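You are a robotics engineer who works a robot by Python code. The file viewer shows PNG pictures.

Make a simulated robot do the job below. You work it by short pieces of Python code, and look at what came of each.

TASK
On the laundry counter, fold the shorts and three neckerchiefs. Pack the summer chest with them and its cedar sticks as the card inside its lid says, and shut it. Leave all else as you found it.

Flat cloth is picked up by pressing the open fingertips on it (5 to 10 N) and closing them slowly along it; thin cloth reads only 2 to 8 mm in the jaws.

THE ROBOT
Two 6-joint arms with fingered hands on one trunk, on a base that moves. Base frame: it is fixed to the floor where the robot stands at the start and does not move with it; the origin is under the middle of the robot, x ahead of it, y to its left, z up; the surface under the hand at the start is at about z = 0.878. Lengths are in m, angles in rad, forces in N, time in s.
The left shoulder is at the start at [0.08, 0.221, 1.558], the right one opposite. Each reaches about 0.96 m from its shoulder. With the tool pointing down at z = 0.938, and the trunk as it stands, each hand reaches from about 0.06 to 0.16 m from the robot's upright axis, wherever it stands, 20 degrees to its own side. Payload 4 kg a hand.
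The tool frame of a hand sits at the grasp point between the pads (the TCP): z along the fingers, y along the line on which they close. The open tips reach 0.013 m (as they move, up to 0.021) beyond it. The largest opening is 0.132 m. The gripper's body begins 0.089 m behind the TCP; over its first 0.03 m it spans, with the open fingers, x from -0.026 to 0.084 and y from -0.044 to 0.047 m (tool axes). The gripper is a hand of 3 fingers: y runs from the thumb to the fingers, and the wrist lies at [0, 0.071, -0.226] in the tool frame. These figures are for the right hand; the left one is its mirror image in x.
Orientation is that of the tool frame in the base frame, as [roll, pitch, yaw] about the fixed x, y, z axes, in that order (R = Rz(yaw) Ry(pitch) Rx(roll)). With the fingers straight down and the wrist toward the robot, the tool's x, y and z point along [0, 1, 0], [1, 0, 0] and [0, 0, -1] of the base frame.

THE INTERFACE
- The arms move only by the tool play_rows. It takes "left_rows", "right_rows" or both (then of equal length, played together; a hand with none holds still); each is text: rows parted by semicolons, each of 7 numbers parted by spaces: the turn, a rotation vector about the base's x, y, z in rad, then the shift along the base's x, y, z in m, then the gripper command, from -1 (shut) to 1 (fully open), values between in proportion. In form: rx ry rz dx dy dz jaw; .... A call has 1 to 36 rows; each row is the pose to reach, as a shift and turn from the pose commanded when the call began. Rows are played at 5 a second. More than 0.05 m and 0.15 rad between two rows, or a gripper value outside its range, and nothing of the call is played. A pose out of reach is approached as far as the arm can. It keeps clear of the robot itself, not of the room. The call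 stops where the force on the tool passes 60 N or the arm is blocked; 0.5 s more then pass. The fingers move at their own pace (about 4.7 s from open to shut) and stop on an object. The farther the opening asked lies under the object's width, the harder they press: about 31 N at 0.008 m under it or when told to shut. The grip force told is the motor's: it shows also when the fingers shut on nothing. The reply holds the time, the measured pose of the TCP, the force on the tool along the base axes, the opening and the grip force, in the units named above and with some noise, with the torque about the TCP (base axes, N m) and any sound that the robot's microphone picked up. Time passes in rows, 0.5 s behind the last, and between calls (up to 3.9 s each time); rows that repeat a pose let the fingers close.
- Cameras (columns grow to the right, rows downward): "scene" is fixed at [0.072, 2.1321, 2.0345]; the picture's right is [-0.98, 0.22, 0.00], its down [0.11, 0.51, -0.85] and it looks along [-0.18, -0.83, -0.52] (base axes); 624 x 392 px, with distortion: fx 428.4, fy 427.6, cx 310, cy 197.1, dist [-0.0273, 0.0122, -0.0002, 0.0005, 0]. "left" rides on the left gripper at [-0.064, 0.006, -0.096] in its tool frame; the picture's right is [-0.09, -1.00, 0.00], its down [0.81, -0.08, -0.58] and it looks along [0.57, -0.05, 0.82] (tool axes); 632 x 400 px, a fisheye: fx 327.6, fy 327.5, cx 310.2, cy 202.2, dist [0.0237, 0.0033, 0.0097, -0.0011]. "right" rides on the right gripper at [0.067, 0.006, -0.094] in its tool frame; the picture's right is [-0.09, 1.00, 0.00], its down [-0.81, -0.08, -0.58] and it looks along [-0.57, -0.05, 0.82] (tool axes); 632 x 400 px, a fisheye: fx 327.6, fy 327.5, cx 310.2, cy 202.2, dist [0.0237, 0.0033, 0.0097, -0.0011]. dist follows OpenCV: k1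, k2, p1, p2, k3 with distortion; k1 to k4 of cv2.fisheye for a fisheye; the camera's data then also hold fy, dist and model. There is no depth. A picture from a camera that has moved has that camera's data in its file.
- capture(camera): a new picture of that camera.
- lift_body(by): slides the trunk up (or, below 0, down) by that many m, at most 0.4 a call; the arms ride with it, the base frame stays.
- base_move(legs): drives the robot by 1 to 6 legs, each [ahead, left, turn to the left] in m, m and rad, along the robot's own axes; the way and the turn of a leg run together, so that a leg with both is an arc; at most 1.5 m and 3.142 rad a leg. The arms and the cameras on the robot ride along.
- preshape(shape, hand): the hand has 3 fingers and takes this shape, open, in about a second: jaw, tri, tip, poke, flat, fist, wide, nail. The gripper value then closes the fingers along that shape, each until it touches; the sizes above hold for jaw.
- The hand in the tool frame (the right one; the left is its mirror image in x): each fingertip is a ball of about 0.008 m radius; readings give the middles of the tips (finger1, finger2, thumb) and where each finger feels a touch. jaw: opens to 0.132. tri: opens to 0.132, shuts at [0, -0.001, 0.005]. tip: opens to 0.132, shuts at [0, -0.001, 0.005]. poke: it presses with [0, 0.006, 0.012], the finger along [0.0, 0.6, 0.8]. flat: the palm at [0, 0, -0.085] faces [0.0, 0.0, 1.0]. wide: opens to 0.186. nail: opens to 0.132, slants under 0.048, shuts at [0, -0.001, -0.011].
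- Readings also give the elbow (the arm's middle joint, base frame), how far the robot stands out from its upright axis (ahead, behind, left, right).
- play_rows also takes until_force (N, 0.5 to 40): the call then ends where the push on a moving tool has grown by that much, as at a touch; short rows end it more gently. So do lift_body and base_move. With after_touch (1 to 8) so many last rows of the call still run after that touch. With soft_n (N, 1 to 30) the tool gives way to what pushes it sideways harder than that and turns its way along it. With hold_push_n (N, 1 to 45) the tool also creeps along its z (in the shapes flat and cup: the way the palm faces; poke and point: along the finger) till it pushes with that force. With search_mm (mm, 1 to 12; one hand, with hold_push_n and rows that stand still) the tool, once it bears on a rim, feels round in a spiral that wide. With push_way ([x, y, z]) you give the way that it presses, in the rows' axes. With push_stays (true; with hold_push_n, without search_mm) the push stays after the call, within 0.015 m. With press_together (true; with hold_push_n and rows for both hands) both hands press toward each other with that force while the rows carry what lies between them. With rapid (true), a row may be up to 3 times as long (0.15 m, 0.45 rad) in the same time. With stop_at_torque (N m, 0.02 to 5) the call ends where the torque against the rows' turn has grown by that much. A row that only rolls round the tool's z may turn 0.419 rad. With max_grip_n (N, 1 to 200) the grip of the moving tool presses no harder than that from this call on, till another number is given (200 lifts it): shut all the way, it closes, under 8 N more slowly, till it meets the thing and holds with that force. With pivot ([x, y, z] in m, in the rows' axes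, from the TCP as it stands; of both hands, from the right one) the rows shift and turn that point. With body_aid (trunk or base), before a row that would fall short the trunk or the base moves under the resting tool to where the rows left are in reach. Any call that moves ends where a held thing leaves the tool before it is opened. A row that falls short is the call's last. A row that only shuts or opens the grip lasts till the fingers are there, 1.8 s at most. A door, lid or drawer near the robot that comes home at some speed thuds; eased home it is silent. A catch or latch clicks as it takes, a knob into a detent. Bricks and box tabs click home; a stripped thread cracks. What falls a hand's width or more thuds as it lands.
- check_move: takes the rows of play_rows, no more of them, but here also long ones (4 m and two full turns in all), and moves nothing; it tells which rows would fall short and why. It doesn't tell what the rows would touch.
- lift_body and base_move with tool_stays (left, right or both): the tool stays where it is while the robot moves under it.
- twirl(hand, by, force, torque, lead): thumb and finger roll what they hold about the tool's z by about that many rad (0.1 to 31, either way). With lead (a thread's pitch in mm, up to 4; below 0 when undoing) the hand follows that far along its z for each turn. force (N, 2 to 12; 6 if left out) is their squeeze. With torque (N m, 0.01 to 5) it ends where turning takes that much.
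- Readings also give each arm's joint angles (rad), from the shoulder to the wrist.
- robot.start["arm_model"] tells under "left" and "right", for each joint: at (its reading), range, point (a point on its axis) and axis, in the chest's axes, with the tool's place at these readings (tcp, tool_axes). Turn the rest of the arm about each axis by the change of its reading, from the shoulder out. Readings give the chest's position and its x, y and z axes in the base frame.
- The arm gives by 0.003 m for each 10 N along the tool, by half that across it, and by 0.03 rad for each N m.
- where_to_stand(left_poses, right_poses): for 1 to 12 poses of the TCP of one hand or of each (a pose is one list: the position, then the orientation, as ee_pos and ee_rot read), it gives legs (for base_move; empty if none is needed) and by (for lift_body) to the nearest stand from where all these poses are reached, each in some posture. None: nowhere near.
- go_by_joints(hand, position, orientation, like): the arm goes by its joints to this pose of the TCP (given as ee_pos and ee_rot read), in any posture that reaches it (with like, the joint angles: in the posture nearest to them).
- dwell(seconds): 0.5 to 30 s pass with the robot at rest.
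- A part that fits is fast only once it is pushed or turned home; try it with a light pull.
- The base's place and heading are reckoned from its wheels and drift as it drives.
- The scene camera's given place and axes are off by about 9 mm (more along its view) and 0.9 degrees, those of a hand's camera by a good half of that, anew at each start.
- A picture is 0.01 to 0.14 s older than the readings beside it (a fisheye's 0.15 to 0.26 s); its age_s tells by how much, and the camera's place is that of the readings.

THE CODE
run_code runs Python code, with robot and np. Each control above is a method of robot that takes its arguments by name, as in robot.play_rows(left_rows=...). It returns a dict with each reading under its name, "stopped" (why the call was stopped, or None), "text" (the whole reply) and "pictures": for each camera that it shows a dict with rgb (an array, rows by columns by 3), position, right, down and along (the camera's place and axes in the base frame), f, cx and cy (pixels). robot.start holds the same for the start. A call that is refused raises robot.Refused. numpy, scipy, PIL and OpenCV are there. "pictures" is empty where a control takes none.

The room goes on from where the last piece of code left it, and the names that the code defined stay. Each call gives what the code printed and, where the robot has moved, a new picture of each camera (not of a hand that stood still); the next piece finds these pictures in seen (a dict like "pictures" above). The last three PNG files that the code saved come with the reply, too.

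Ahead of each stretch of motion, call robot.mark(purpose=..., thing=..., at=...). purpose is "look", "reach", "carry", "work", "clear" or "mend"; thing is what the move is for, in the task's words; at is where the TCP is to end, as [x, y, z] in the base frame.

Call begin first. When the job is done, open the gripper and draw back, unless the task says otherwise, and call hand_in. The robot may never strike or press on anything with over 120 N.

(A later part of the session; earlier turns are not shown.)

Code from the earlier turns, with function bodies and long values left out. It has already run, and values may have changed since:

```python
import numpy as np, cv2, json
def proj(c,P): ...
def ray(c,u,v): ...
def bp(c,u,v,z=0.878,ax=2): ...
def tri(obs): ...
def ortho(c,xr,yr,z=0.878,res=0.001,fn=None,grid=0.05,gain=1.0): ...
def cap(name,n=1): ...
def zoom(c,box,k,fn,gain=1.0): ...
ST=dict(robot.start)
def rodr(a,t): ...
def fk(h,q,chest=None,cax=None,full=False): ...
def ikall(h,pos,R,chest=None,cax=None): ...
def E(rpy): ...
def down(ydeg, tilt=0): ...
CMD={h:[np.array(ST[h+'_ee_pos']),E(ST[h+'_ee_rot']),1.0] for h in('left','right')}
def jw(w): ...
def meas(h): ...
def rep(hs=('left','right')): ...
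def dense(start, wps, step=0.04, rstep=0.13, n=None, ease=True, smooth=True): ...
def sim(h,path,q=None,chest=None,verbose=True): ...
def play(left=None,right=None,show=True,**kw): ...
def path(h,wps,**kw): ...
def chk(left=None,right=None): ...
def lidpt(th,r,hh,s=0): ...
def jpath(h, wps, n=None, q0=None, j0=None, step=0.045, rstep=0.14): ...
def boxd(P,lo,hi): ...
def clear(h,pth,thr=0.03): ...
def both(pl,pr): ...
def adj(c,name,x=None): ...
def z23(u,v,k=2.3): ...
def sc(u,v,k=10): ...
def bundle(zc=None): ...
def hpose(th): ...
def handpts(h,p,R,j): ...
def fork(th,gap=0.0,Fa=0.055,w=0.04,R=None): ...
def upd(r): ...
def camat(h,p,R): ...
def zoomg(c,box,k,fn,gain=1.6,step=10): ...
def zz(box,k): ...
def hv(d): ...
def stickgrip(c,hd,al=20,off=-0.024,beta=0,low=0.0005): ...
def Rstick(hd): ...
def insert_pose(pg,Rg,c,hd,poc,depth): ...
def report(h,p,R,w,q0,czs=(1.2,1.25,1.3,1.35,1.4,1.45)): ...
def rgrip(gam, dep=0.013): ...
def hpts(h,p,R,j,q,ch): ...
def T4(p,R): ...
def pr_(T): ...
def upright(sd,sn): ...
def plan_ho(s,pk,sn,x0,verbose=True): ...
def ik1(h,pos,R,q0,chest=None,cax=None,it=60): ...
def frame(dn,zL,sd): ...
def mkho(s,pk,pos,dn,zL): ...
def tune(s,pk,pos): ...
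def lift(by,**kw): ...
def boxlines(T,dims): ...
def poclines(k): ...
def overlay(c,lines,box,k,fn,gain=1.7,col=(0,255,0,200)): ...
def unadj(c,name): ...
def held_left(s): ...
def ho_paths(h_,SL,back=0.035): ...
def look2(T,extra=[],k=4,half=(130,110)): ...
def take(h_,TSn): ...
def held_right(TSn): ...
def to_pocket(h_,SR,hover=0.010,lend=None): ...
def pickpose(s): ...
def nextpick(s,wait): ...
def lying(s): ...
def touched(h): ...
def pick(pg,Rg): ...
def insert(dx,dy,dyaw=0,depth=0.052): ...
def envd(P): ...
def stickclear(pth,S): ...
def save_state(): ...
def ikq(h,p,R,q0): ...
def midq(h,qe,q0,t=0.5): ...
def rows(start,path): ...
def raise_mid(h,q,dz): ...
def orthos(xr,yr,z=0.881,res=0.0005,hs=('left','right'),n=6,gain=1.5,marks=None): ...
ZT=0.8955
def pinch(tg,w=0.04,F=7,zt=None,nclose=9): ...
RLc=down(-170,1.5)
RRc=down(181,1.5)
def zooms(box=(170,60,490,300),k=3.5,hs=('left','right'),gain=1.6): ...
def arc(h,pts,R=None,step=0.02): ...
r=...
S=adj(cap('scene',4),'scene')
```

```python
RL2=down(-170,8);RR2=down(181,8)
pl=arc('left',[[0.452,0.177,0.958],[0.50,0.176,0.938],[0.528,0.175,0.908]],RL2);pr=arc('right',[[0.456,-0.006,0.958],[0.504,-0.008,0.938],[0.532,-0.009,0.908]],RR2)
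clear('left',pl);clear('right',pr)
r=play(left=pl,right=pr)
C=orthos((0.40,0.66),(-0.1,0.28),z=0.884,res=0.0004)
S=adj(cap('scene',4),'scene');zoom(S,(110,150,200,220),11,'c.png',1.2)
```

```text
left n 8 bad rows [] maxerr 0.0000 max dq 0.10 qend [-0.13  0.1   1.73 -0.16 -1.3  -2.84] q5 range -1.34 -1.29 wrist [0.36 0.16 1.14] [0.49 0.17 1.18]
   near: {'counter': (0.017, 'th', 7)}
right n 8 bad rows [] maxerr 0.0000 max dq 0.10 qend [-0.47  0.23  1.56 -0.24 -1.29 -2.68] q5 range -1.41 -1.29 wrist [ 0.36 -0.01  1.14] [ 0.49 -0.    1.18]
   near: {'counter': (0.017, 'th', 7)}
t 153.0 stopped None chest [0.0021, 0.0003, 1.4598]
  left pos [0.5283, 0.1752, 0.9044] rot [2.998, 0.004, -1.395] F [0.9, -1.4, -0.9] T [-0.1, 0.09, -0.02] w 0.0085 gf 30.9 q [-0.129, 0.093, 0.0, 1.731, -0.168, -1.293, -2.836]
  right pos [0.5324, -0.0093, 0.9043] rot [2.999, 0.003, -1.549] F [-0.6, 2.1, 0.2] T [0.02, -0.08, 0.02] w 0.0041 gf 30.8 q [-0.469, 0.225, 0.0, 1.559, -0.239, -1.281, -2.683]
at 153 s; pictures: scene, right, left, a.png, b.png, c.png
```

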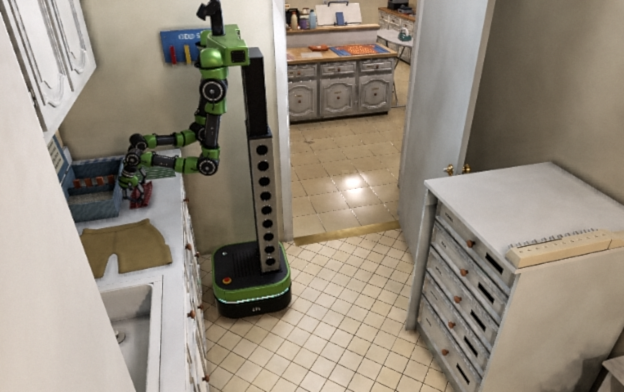

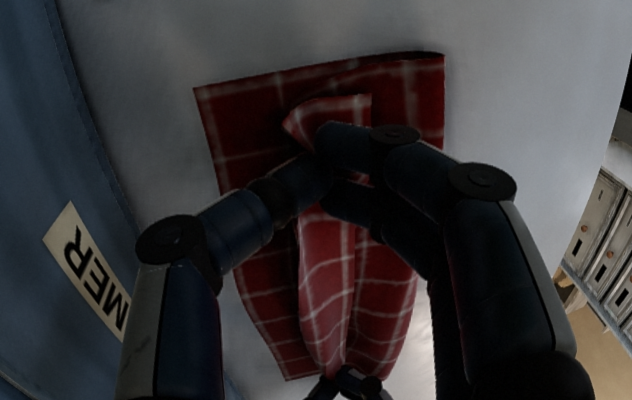

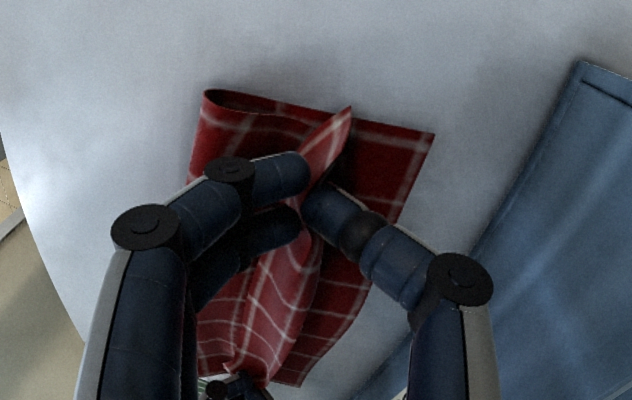

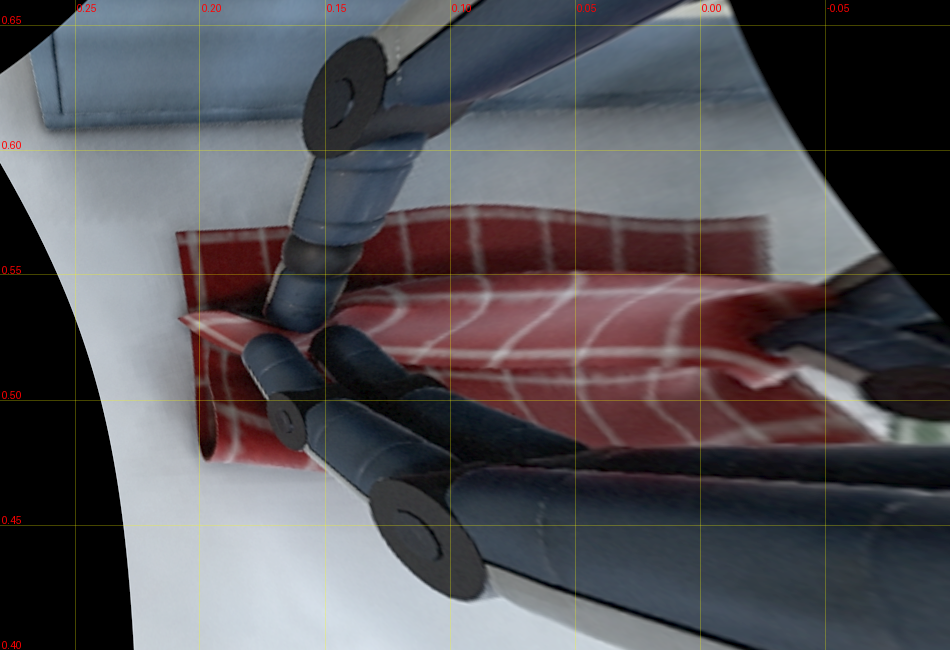

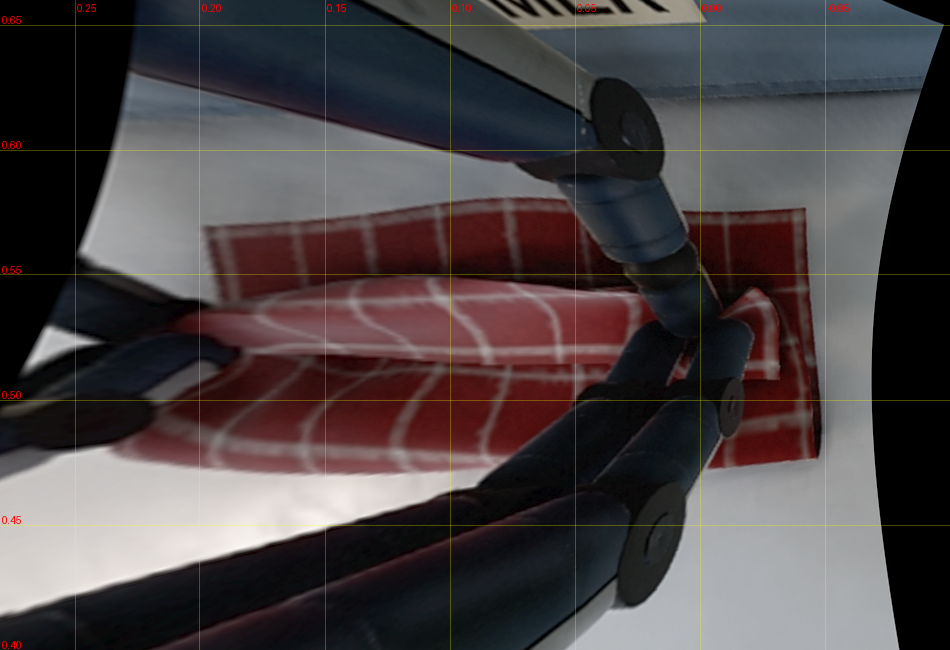

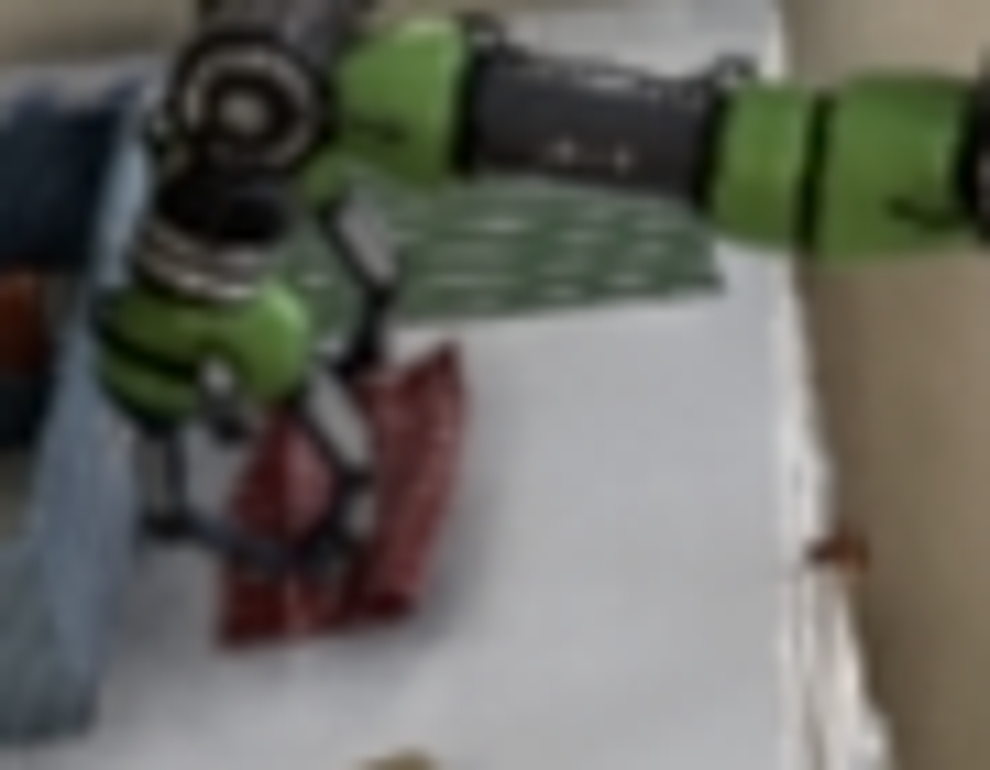

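```python
robot.mark(purpose='work',thing='red neckerchief',at=[0.492,0.175,0.903])
pl=arc('left',[[0.508,0.175,0.914],[0.490,0.175,0.907]],step=0.012);pr=arc('right',[[0.512,-0.009,0.914],[0.494,-0.009,0.907]],step=0.012)
r=play(left=pl,right=pr)
C=orthos((0.40,0.66),(-0.1,0.28),z=0.884,res=0.0004)
```

```text
t 154.5 stopped None chest [0.0014, 0.0003, 1.4598]
  left pos [0.49, 0.1752, 0.9029] rot [3.002, 0.003, -1.395] F [1.1, -1.8, -0.7] T [-0.04, 0.14, -0.01] w 0.0085 gf 30.9 q [-0.143, -0.009, 0.0, 1.841, -0.176, -1.302, -2.824]
  right pos [0.4943, -0.0091, 0.9032] rot [3.0, 0.002, -1.548] F [0.1, 2.0, 0.5] T [0.04, 0.01, 0.05] w 0.0041 gf 31.0 q [-0.511, 0.136, 0.0, 1.672, -0.258, -1.311, -2.649]
at 155 s; pictures: scene, right, left, a.png, b.png
```

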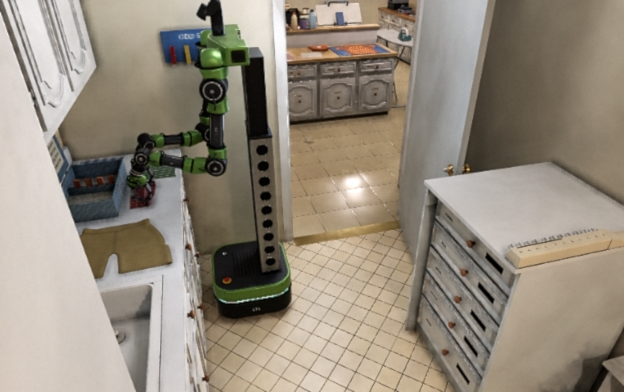

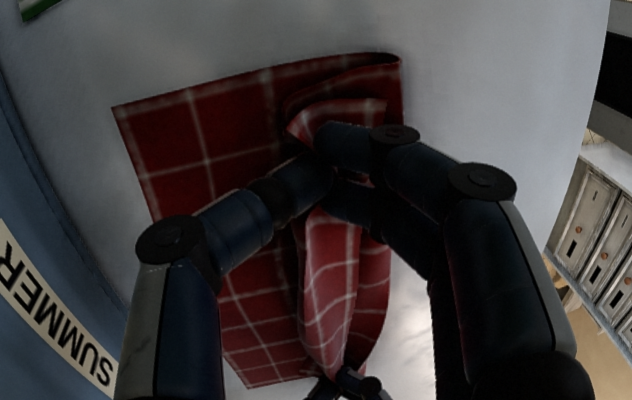

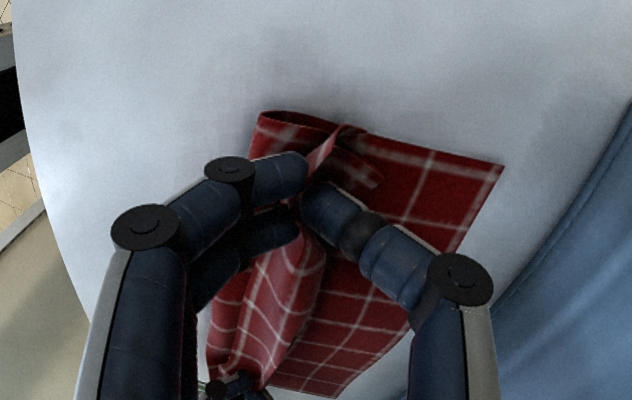

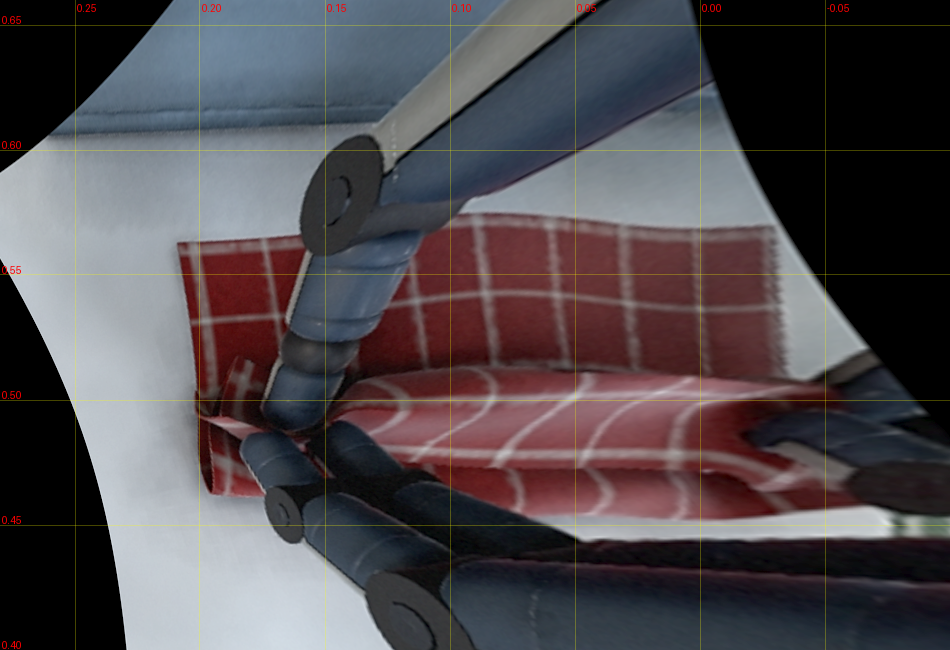

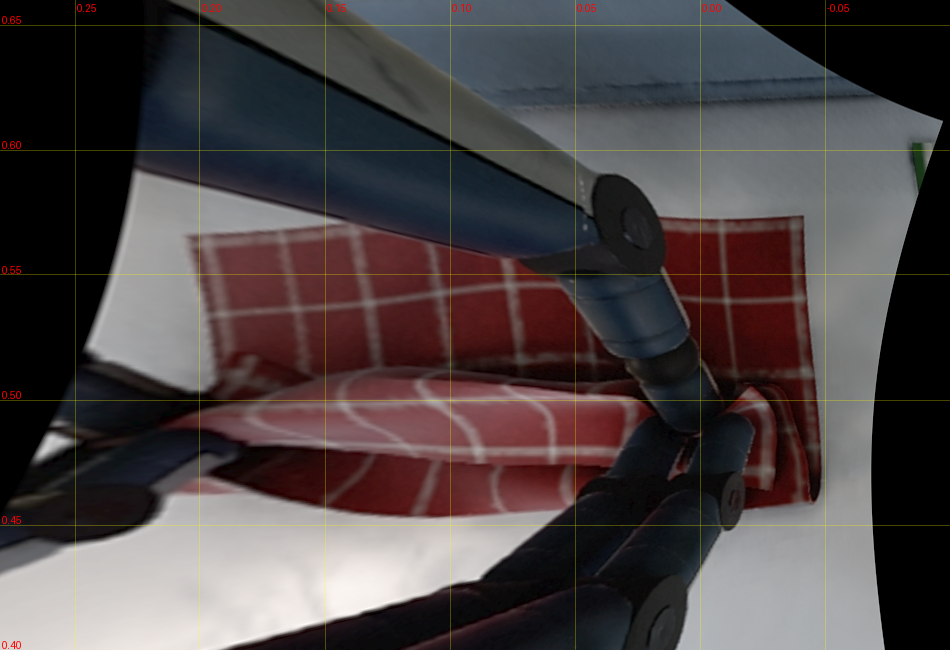

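```python
def release(hs,w=0.05,up=0.07,dxy=(0,0)):
    a={}
    for h in hs:
        p,R,j=CMD[h]
        a[h]=[(p,R,jw(0.015)),(p+[0,0,0.002],R,jw(0.03)),(p+[0,0,0.008],R,jw(0.04))]
        a[h]+=dense(a[h][-1],[(p+[dxy[0],dxy[1],up],R,jw(w))],step=0.02)
    return play(**a)
robot.mark(purpose='clear',thing='red neckerchief',at=[0.49,0.175,0.975])
r=release(('left','right'))
C=orthos((0.40,0.66),(-0.1,0.28),z=0.884,res=0.0004)
```

```text
t 157.3 stopped None chest [0.0014, 0.0003, 1.4597]
  left pos [0.49, 0.1754, 0.9726] rot [3.0, 0.003, -1.395] F [0.6, 0.3, -2.6] T [-0.02, 0.05, -0.04] w 0.0485 gf 0.2 q [-0.141, 0.038, 0.0, 1.998, -0.169, -1.503, -2.859]
  right pos [0.4943, -0.0091, 0.9731] rot [3.0, 0.002, -1.55] F [0.0, -0.1, -0.2] T [0.0, 0.0, 0.0] w 0.0481 gf 0.1 q [-0.511, 0.178, 0.0, 1.827, -0.251, -1.503, -2.698]
at 157 s; pictures: scene, right, left, a.png, b.png
```

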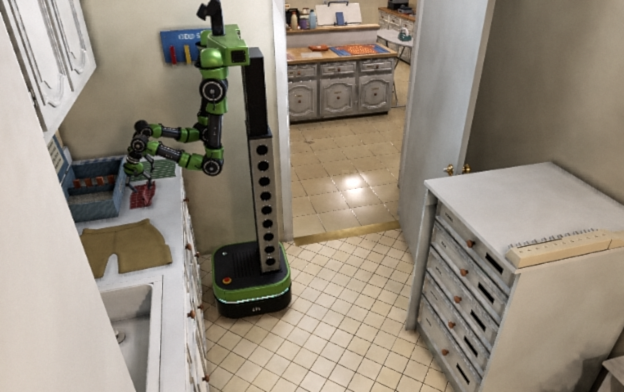

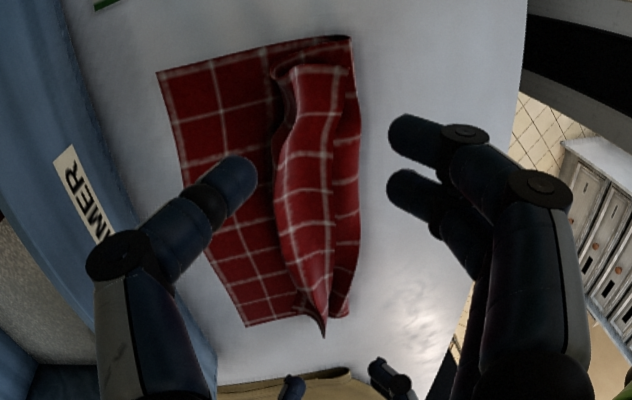

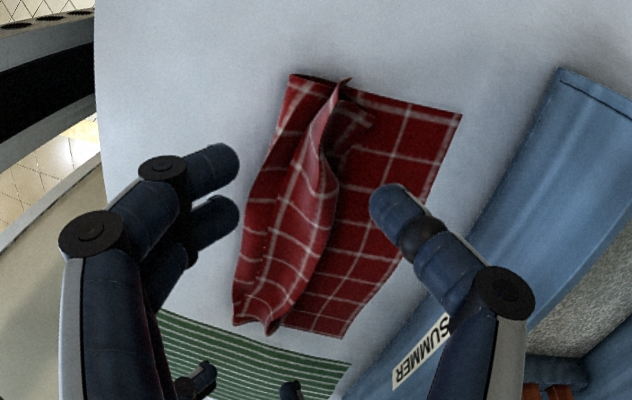

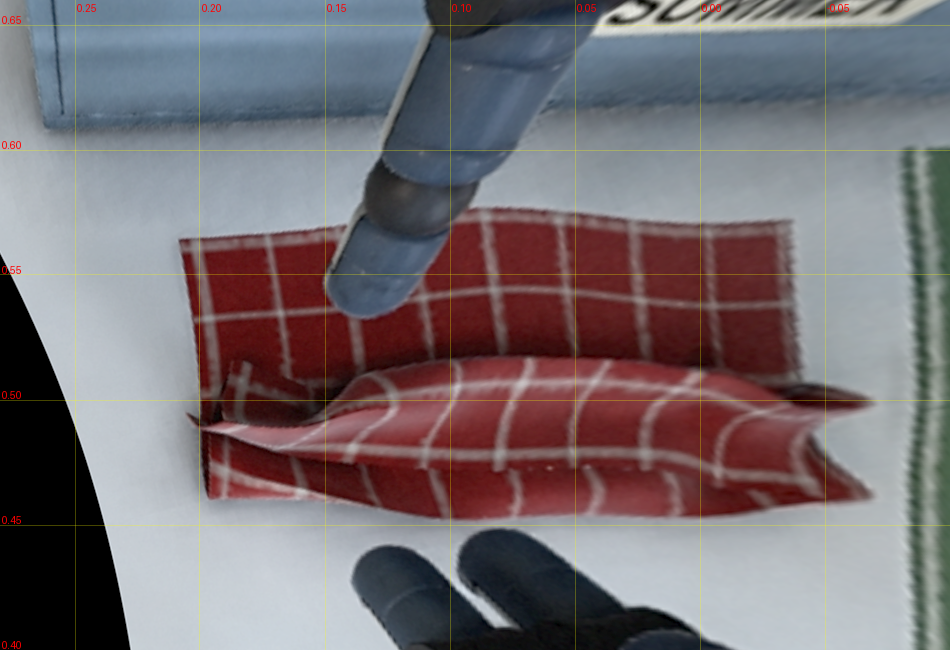

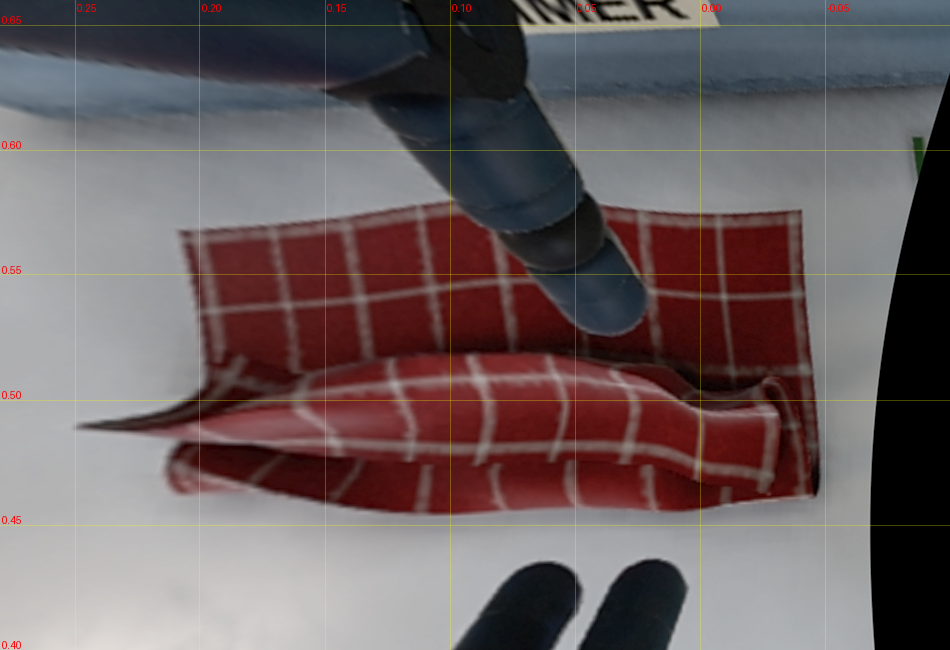

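```python
CL=adj(cap('left',12),'left');CR=adj(cap('right',12),'right')
zoomg(CL,(210,50,420,350),4,'a.png',1.9,20);zoomg(CR,(220,20,400,350),4,'b.png',2.0,20)
S=adj(cap('scene',12),'scene');zoom(S,(120,170,170,215),22,'c.png',1.5)
```

```text
at 157 s; pictures: a.png, b.png, c.png
```

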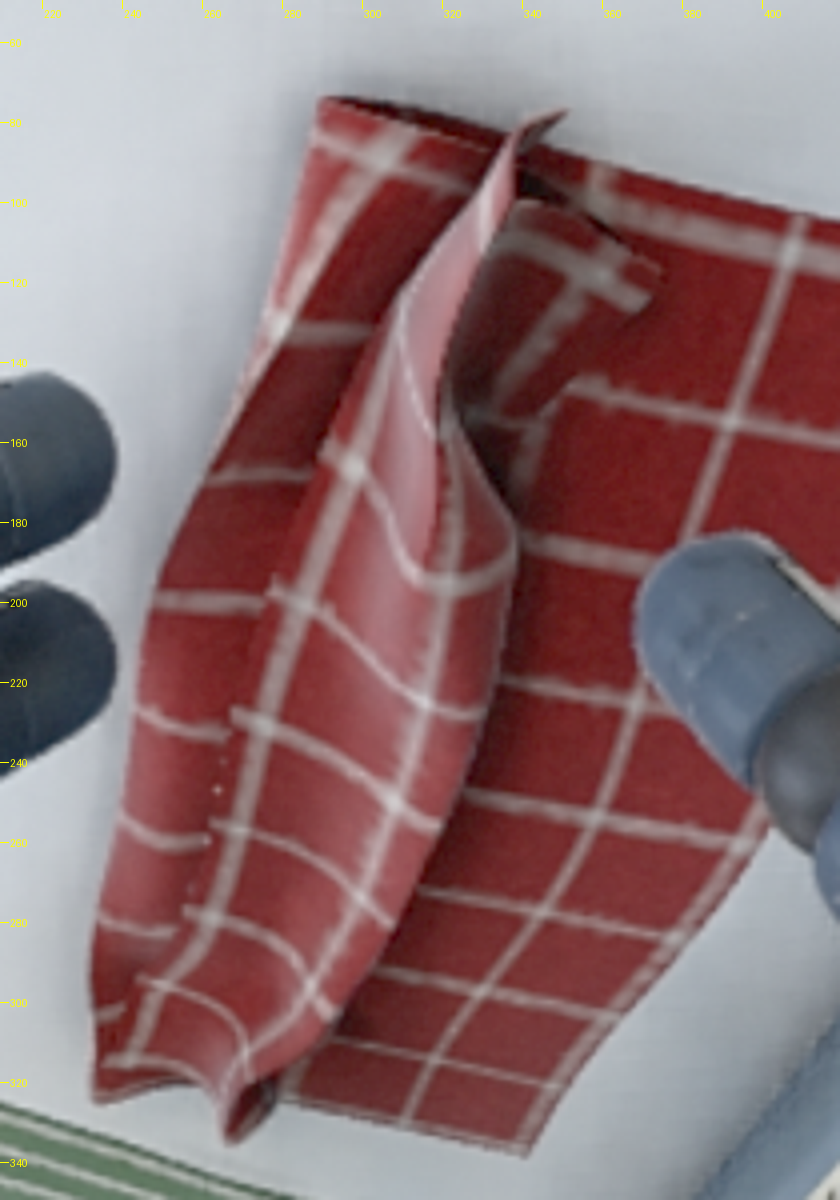

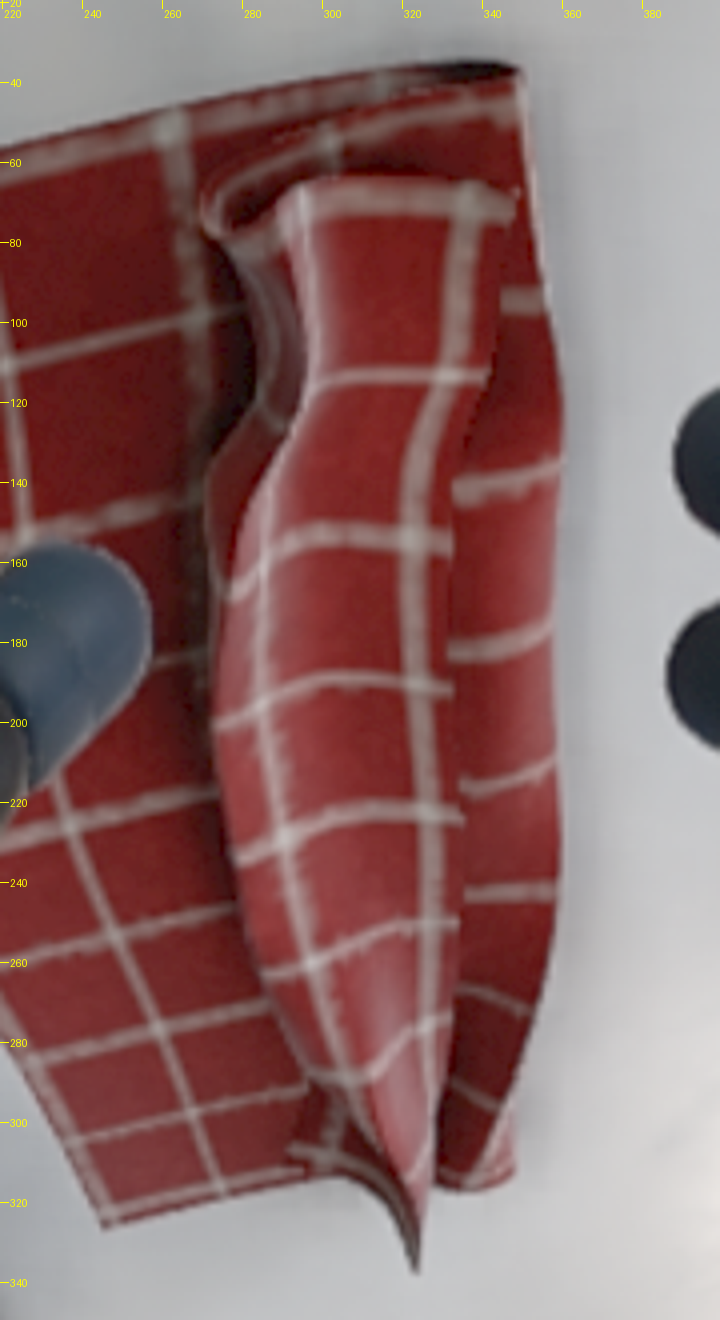

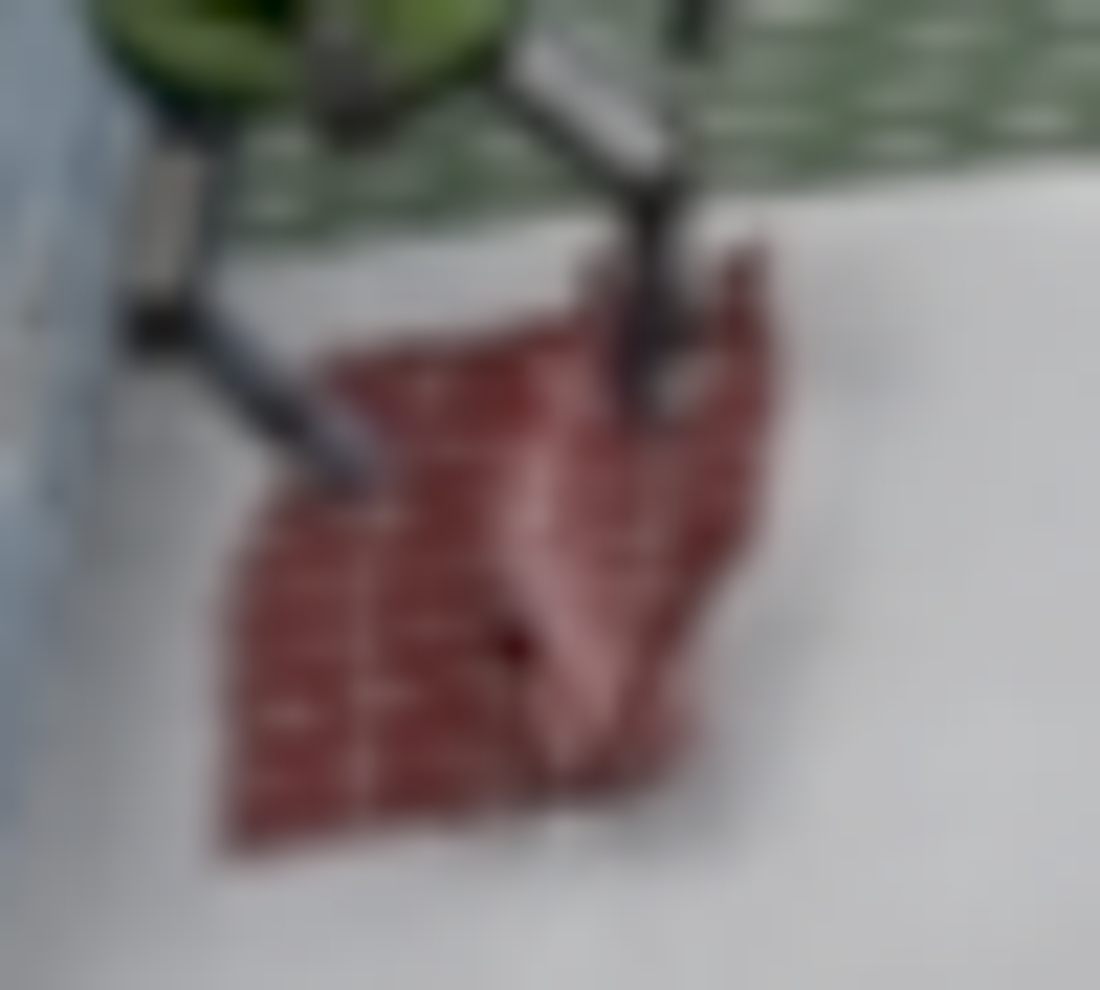

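```python
la=zz((210,50),4);ra=zz((220,20),4)
G={'e0':((140,1057),(468,200)),'e1':((165,985),(447,376)),'e2':((207,917),(412,537)),'e3':((237,827),(417,686)),'e4':((262,725),(428,815)),'e5':((302,600),(428,925)),'e6':((352,467),(428,1022)),
'r0':((237,1092),(303,200)),'r1':((247,1052),(312,388)),'r2':((312,987),(263,565)),'r3':((363,897),(260,707)),'r4':((393,803),(283,838)),'r5':((430,707),(310,965)),'r6':((447,587),(347,1080)),
'tipL':((567,112),(416,1272)),'cornerR':((97,1100),(513,190)),'x8':((595,275),(325,1155)),'fold4':((135,712),(557,762)),'fold3':((118,820),(553,630)),'fold5':((150,600),(557,890)),'foldL':((320,100),(513,1180)),'low':((592,820),(70,822))}
for n,(x,y) in G.items():
    p,e=tri([(CL,*la(*x)),(CR,*ra(*y))]);print(n,p,'%.4f'%e[0])
```

```text
e0 [ 0.4713 -0.0283  0.8914] 0.0002
e1 [ 0.4739 -0.0005  0.8885] 0.0012
e2 [0.4798 0.0267 0.8878] 0.0020
e3 [0.4805 0.0557 0.8875] 0.0017
e4 [0.4798 0.0841 0.8882] 0.0016
e5 [0.4806 0.1132 0.8871] 0.0017
e6 [0.482  0.1414 0.8877] 0.0013
r0 [ 0.4955 -0.0304  0.8916] 0.0006
r1 [ 0.4956 -0.0041  0.8974] 0.0007
r2 [0.5049 0.0241 0.8961] 0.0014
r3 [0.5082 0.0522 0.8928] 0.0013
r4 [0.5071 0.08   0.8938] 0.0015
r5 [0.5059 0.108  0.8987] 0.0009
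r6 [0.5014 0.136  0.9048] 0.0012
tipL [0.4928 0.2101 0.9073] 0.0011
cornerR [ 0.4662 -0.0321  0.9043] 0.0017
x8 [0.5079 0.1842 0.8868] 0.0014
fold4 [0.4554 0.0767 0.8872] 0.0012
fold3 [0.4566 0.0476 0.888 ] 0.0015
fold5 [0.4551 0.1059 0.8904] 0.0016
foldL [0.4634 0.1986 0.8928] 0.0015
low [0.5463 0.0792 0.8817] 0.0016
at 157 s; pictures: none, as the robot has not moved
```

```python
def thumb_at(xy,zb,R,w=0.004):
    # pose that puts the thumb ball's underside at height zb
    c=np.array([xy[0],xy[1],zb+0.0100]);return c-R@np.array([0,-(w/2+0.009),0.0037]),R,jw(w)
RLb=down(-172,18);RRb=down(181,18)
pl=path('left',[thumb_at((0.474,0.145),0.905,RLb),thumb_at((0.477,0.145),0.8862,RLb)],step=0.012)
pr=path('right',[thumb_at((0.466,-0.004),0.905,RRb),thumb_at((0.469,-0.004),0.8862,RRb)],step=0.012)
N=max(len(pl),len(pr));pl+=[pl[-1]]*(N-len(pl));pr+=[pr[-1]]*(N-len(pr))
pl+=dense(pl[-1],[thumb_at((0.512,0.145),0.8862,down(-172,14))],step=0.008);pr+=dense(pr[-1],[thumb_at((0.504,-0.004),0.8862,down(181,14))],step=0.008)
clear('left',pl);clear('right',pr);both(pl,pr)
robot.mark(purpose='mend',thing='red neckerchief',at=pl[-1][0].tolist())
r=play(left=pl,right=pr);print(ST['left_fingertips'],ST['right_fingertips'])
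C=zooms(box=(130,20,510,400),k=3,gain=1.9)
```

```text
left n 15 bad rows [] maxerr 0.0002 max dq 0.04 qend [-0.19  0.1   1.72 -0.15 -1.39 -2.82] q5 range -1.54 -1.39 wrist [0.45 0.14 1.14] [0.49 0.16 1.21]
   near: {'counter': (0.01, 'th', 8)}
right n 15 bad rows [] maxerr 0.0002 max dq 0.04 qend [-0.49  0.21  1.59 -0.21 -1.39 -2.67] q5 range -1.54 -1.39 wrist [ 0.45 -0.01  1.14] [ 0.48 -0.    1.21]
   near: {'counter': (0.01, 'th', 8)}
   arms apart: (0.042, 14, (np.int64(13), np.int64(13)))
t 161.0 stopped None chest [0.0015, 0.0002, 1.4597]
  left pos [0.5026, 0.1439, 0.8985] rot [2.892, -0.002, -1.432] F [0.4, 0.7, -1.4] T [-0.12, 0.08, -0.01] w 0.0 gf 0.6 q [-0.19, 0.099, 0.0, 1.712, -0.141, -1.386, -2.819]
  right pos [0.4943, -0.0043, 0.8982] rot [2.892, 0.003, -1.549] F [-0.3, -0.3, 0.6] T [0.03, -0.04, 0.02] w 0.0053 gf 0.0 q [-0.492, 0.201, 0.0, 1.581, -0.199, -1.379, -2.67]
[[-0.0117, 0.0057, 0.005], [0.0112, 0.008, 0.0057], [0.0, -0.009, 0.0034]] [[0.0127, 0.01, 0.0046], [-0.0116, 0.0101, 0.0053], [-0.0008, -0.0112, 0.0036]]
at 161 s; pictures: scene, right, left, a.png, b.png
```

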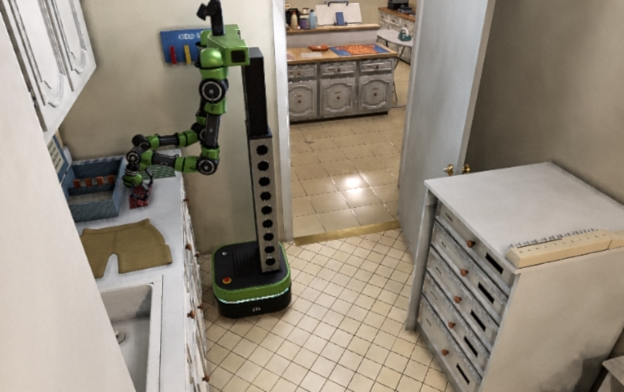

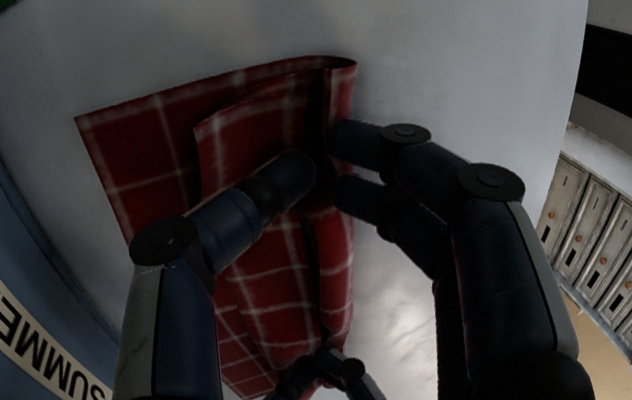

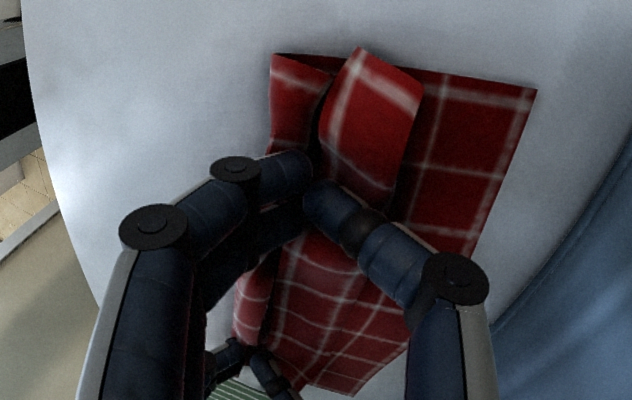

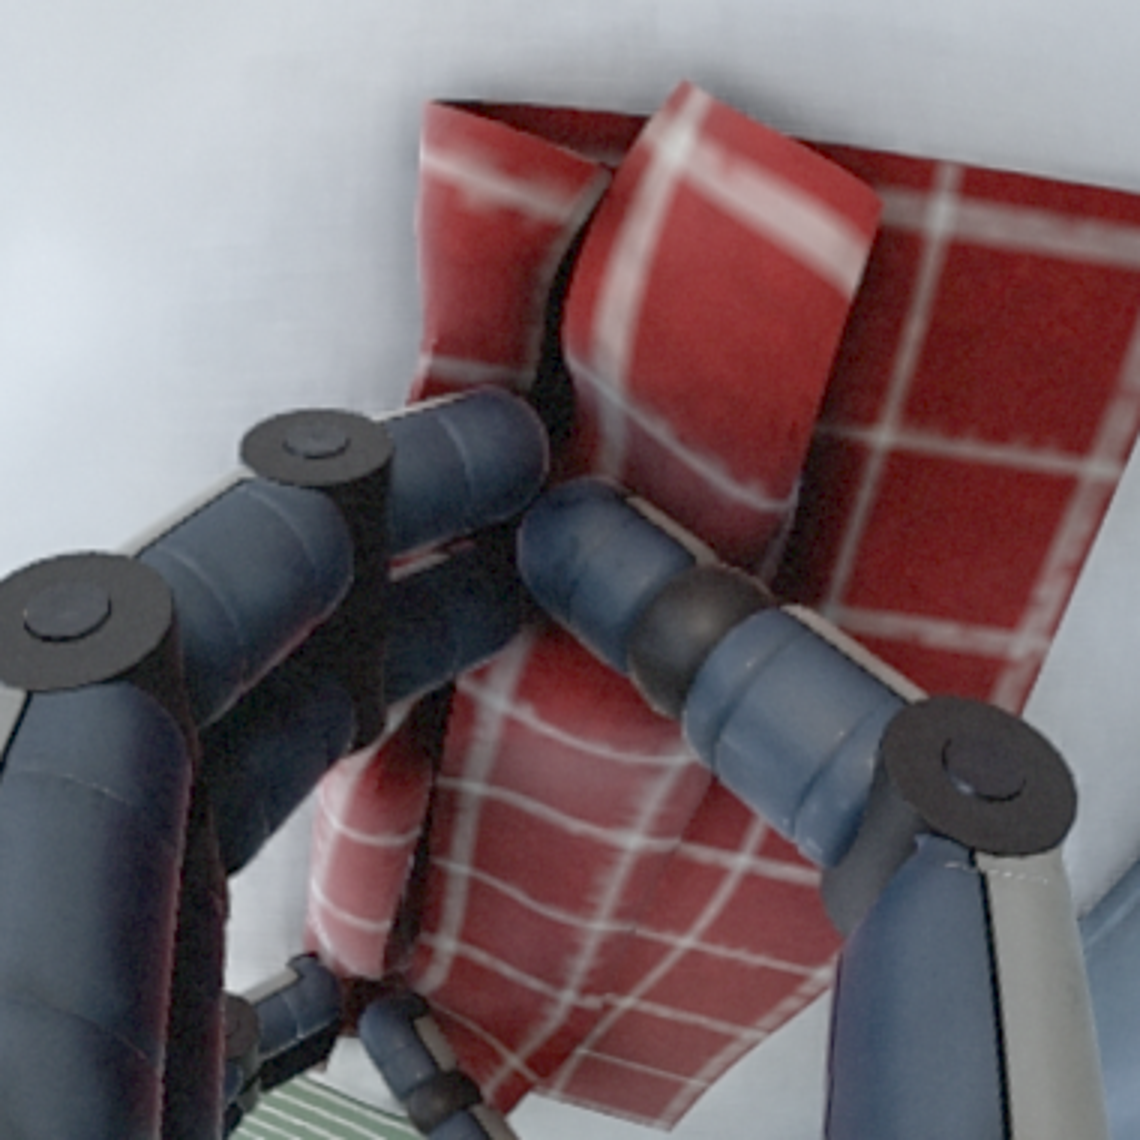

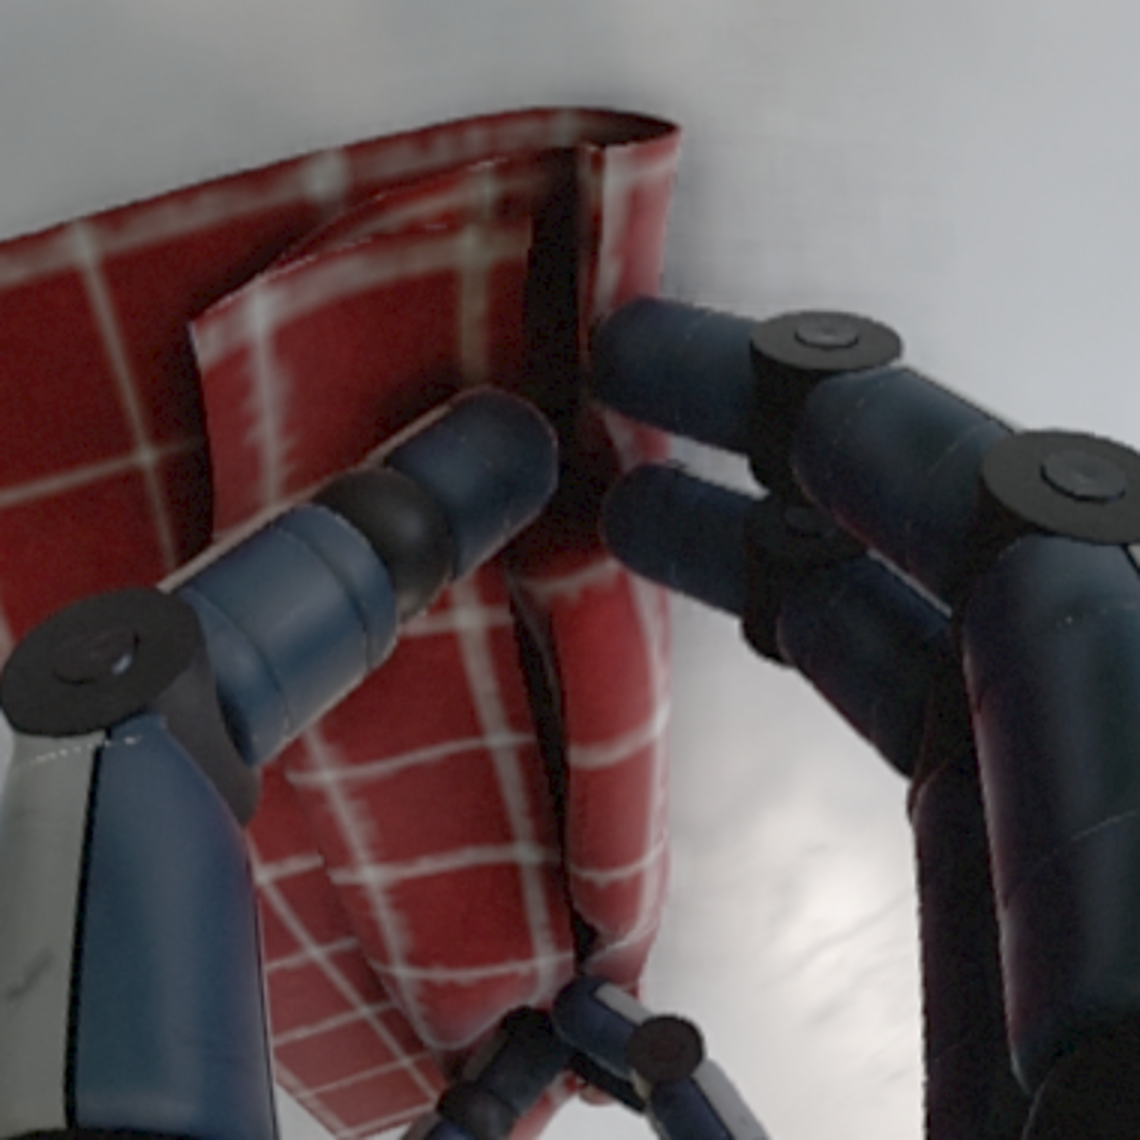

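```python
C=orthos((0.42,0.66),(-0.1,0.28),z=0.886,res=0.0004,gain=1.8)
```

```text
at 161 s; pictures: a.png, b.png
```

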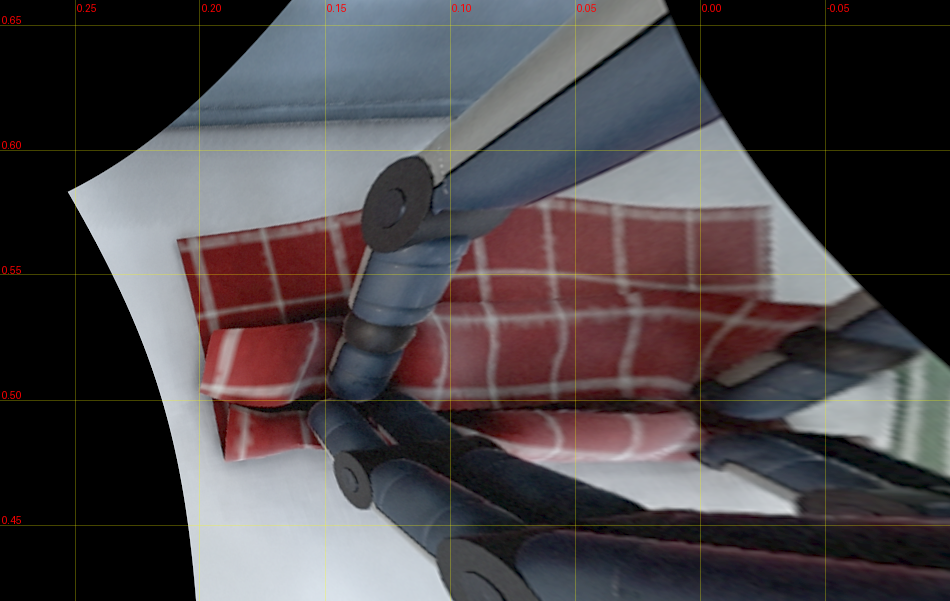

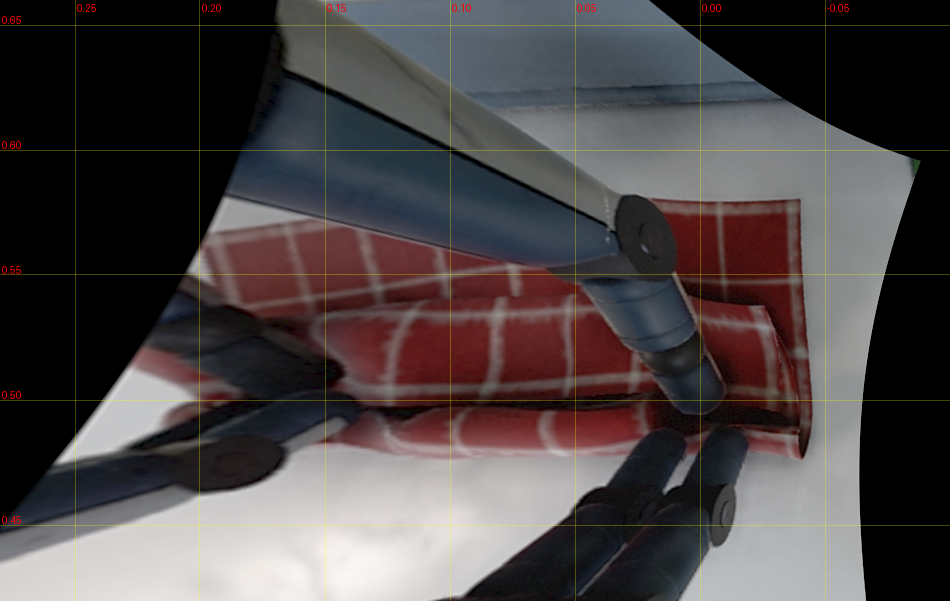

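```python
pl=path('left',[thumb_at((0.481,0.145),0.8862,down(-172,14))],step=0.008);pr=path('right',[thumb_at((0.476,-0.004),0.8862,down(181,14))],step=0.008)
robot.mark(purpose='mend',thing='red neckerchief',at=pl[-1][0].tolist())
r=play(left=pl,right=pr)
C=orthos((0.42,0.66),(-0.1,0.28),z=0.886,res=0.0004,gain=1.8)
```

```text
t 162.4 stopped stopped in row 5 (left hand): the held thing left the tool; the commanded pose is now the measured one chest [0.0013, 0.0002, 1.4597]
  left pos [0.4713, 0.144, 0.8985] rot [2.892, -0.002, -1.432] F [1.0, 0.9, -0.8] T [-0.12, 0.13, 0.01] w 0.0055 gf 0.1 q [-0.204, 0.019, 0.0, 1.806, -0.148, -1.401, -2.805]
  right pos [0.4668, -0.0052, 0.8988] rot [2.892, 0.003, -1.549] F [0.3, 0.0, 0.2] T [0.0, 0.05, 0.01] w 0.0053 gf 0.0 q [-0.522, 0.136, 0.0, 1.667, -0.209, -1.405, -2.648]
at 162 s; pictures: scene, right, left, a.png, b.png
```

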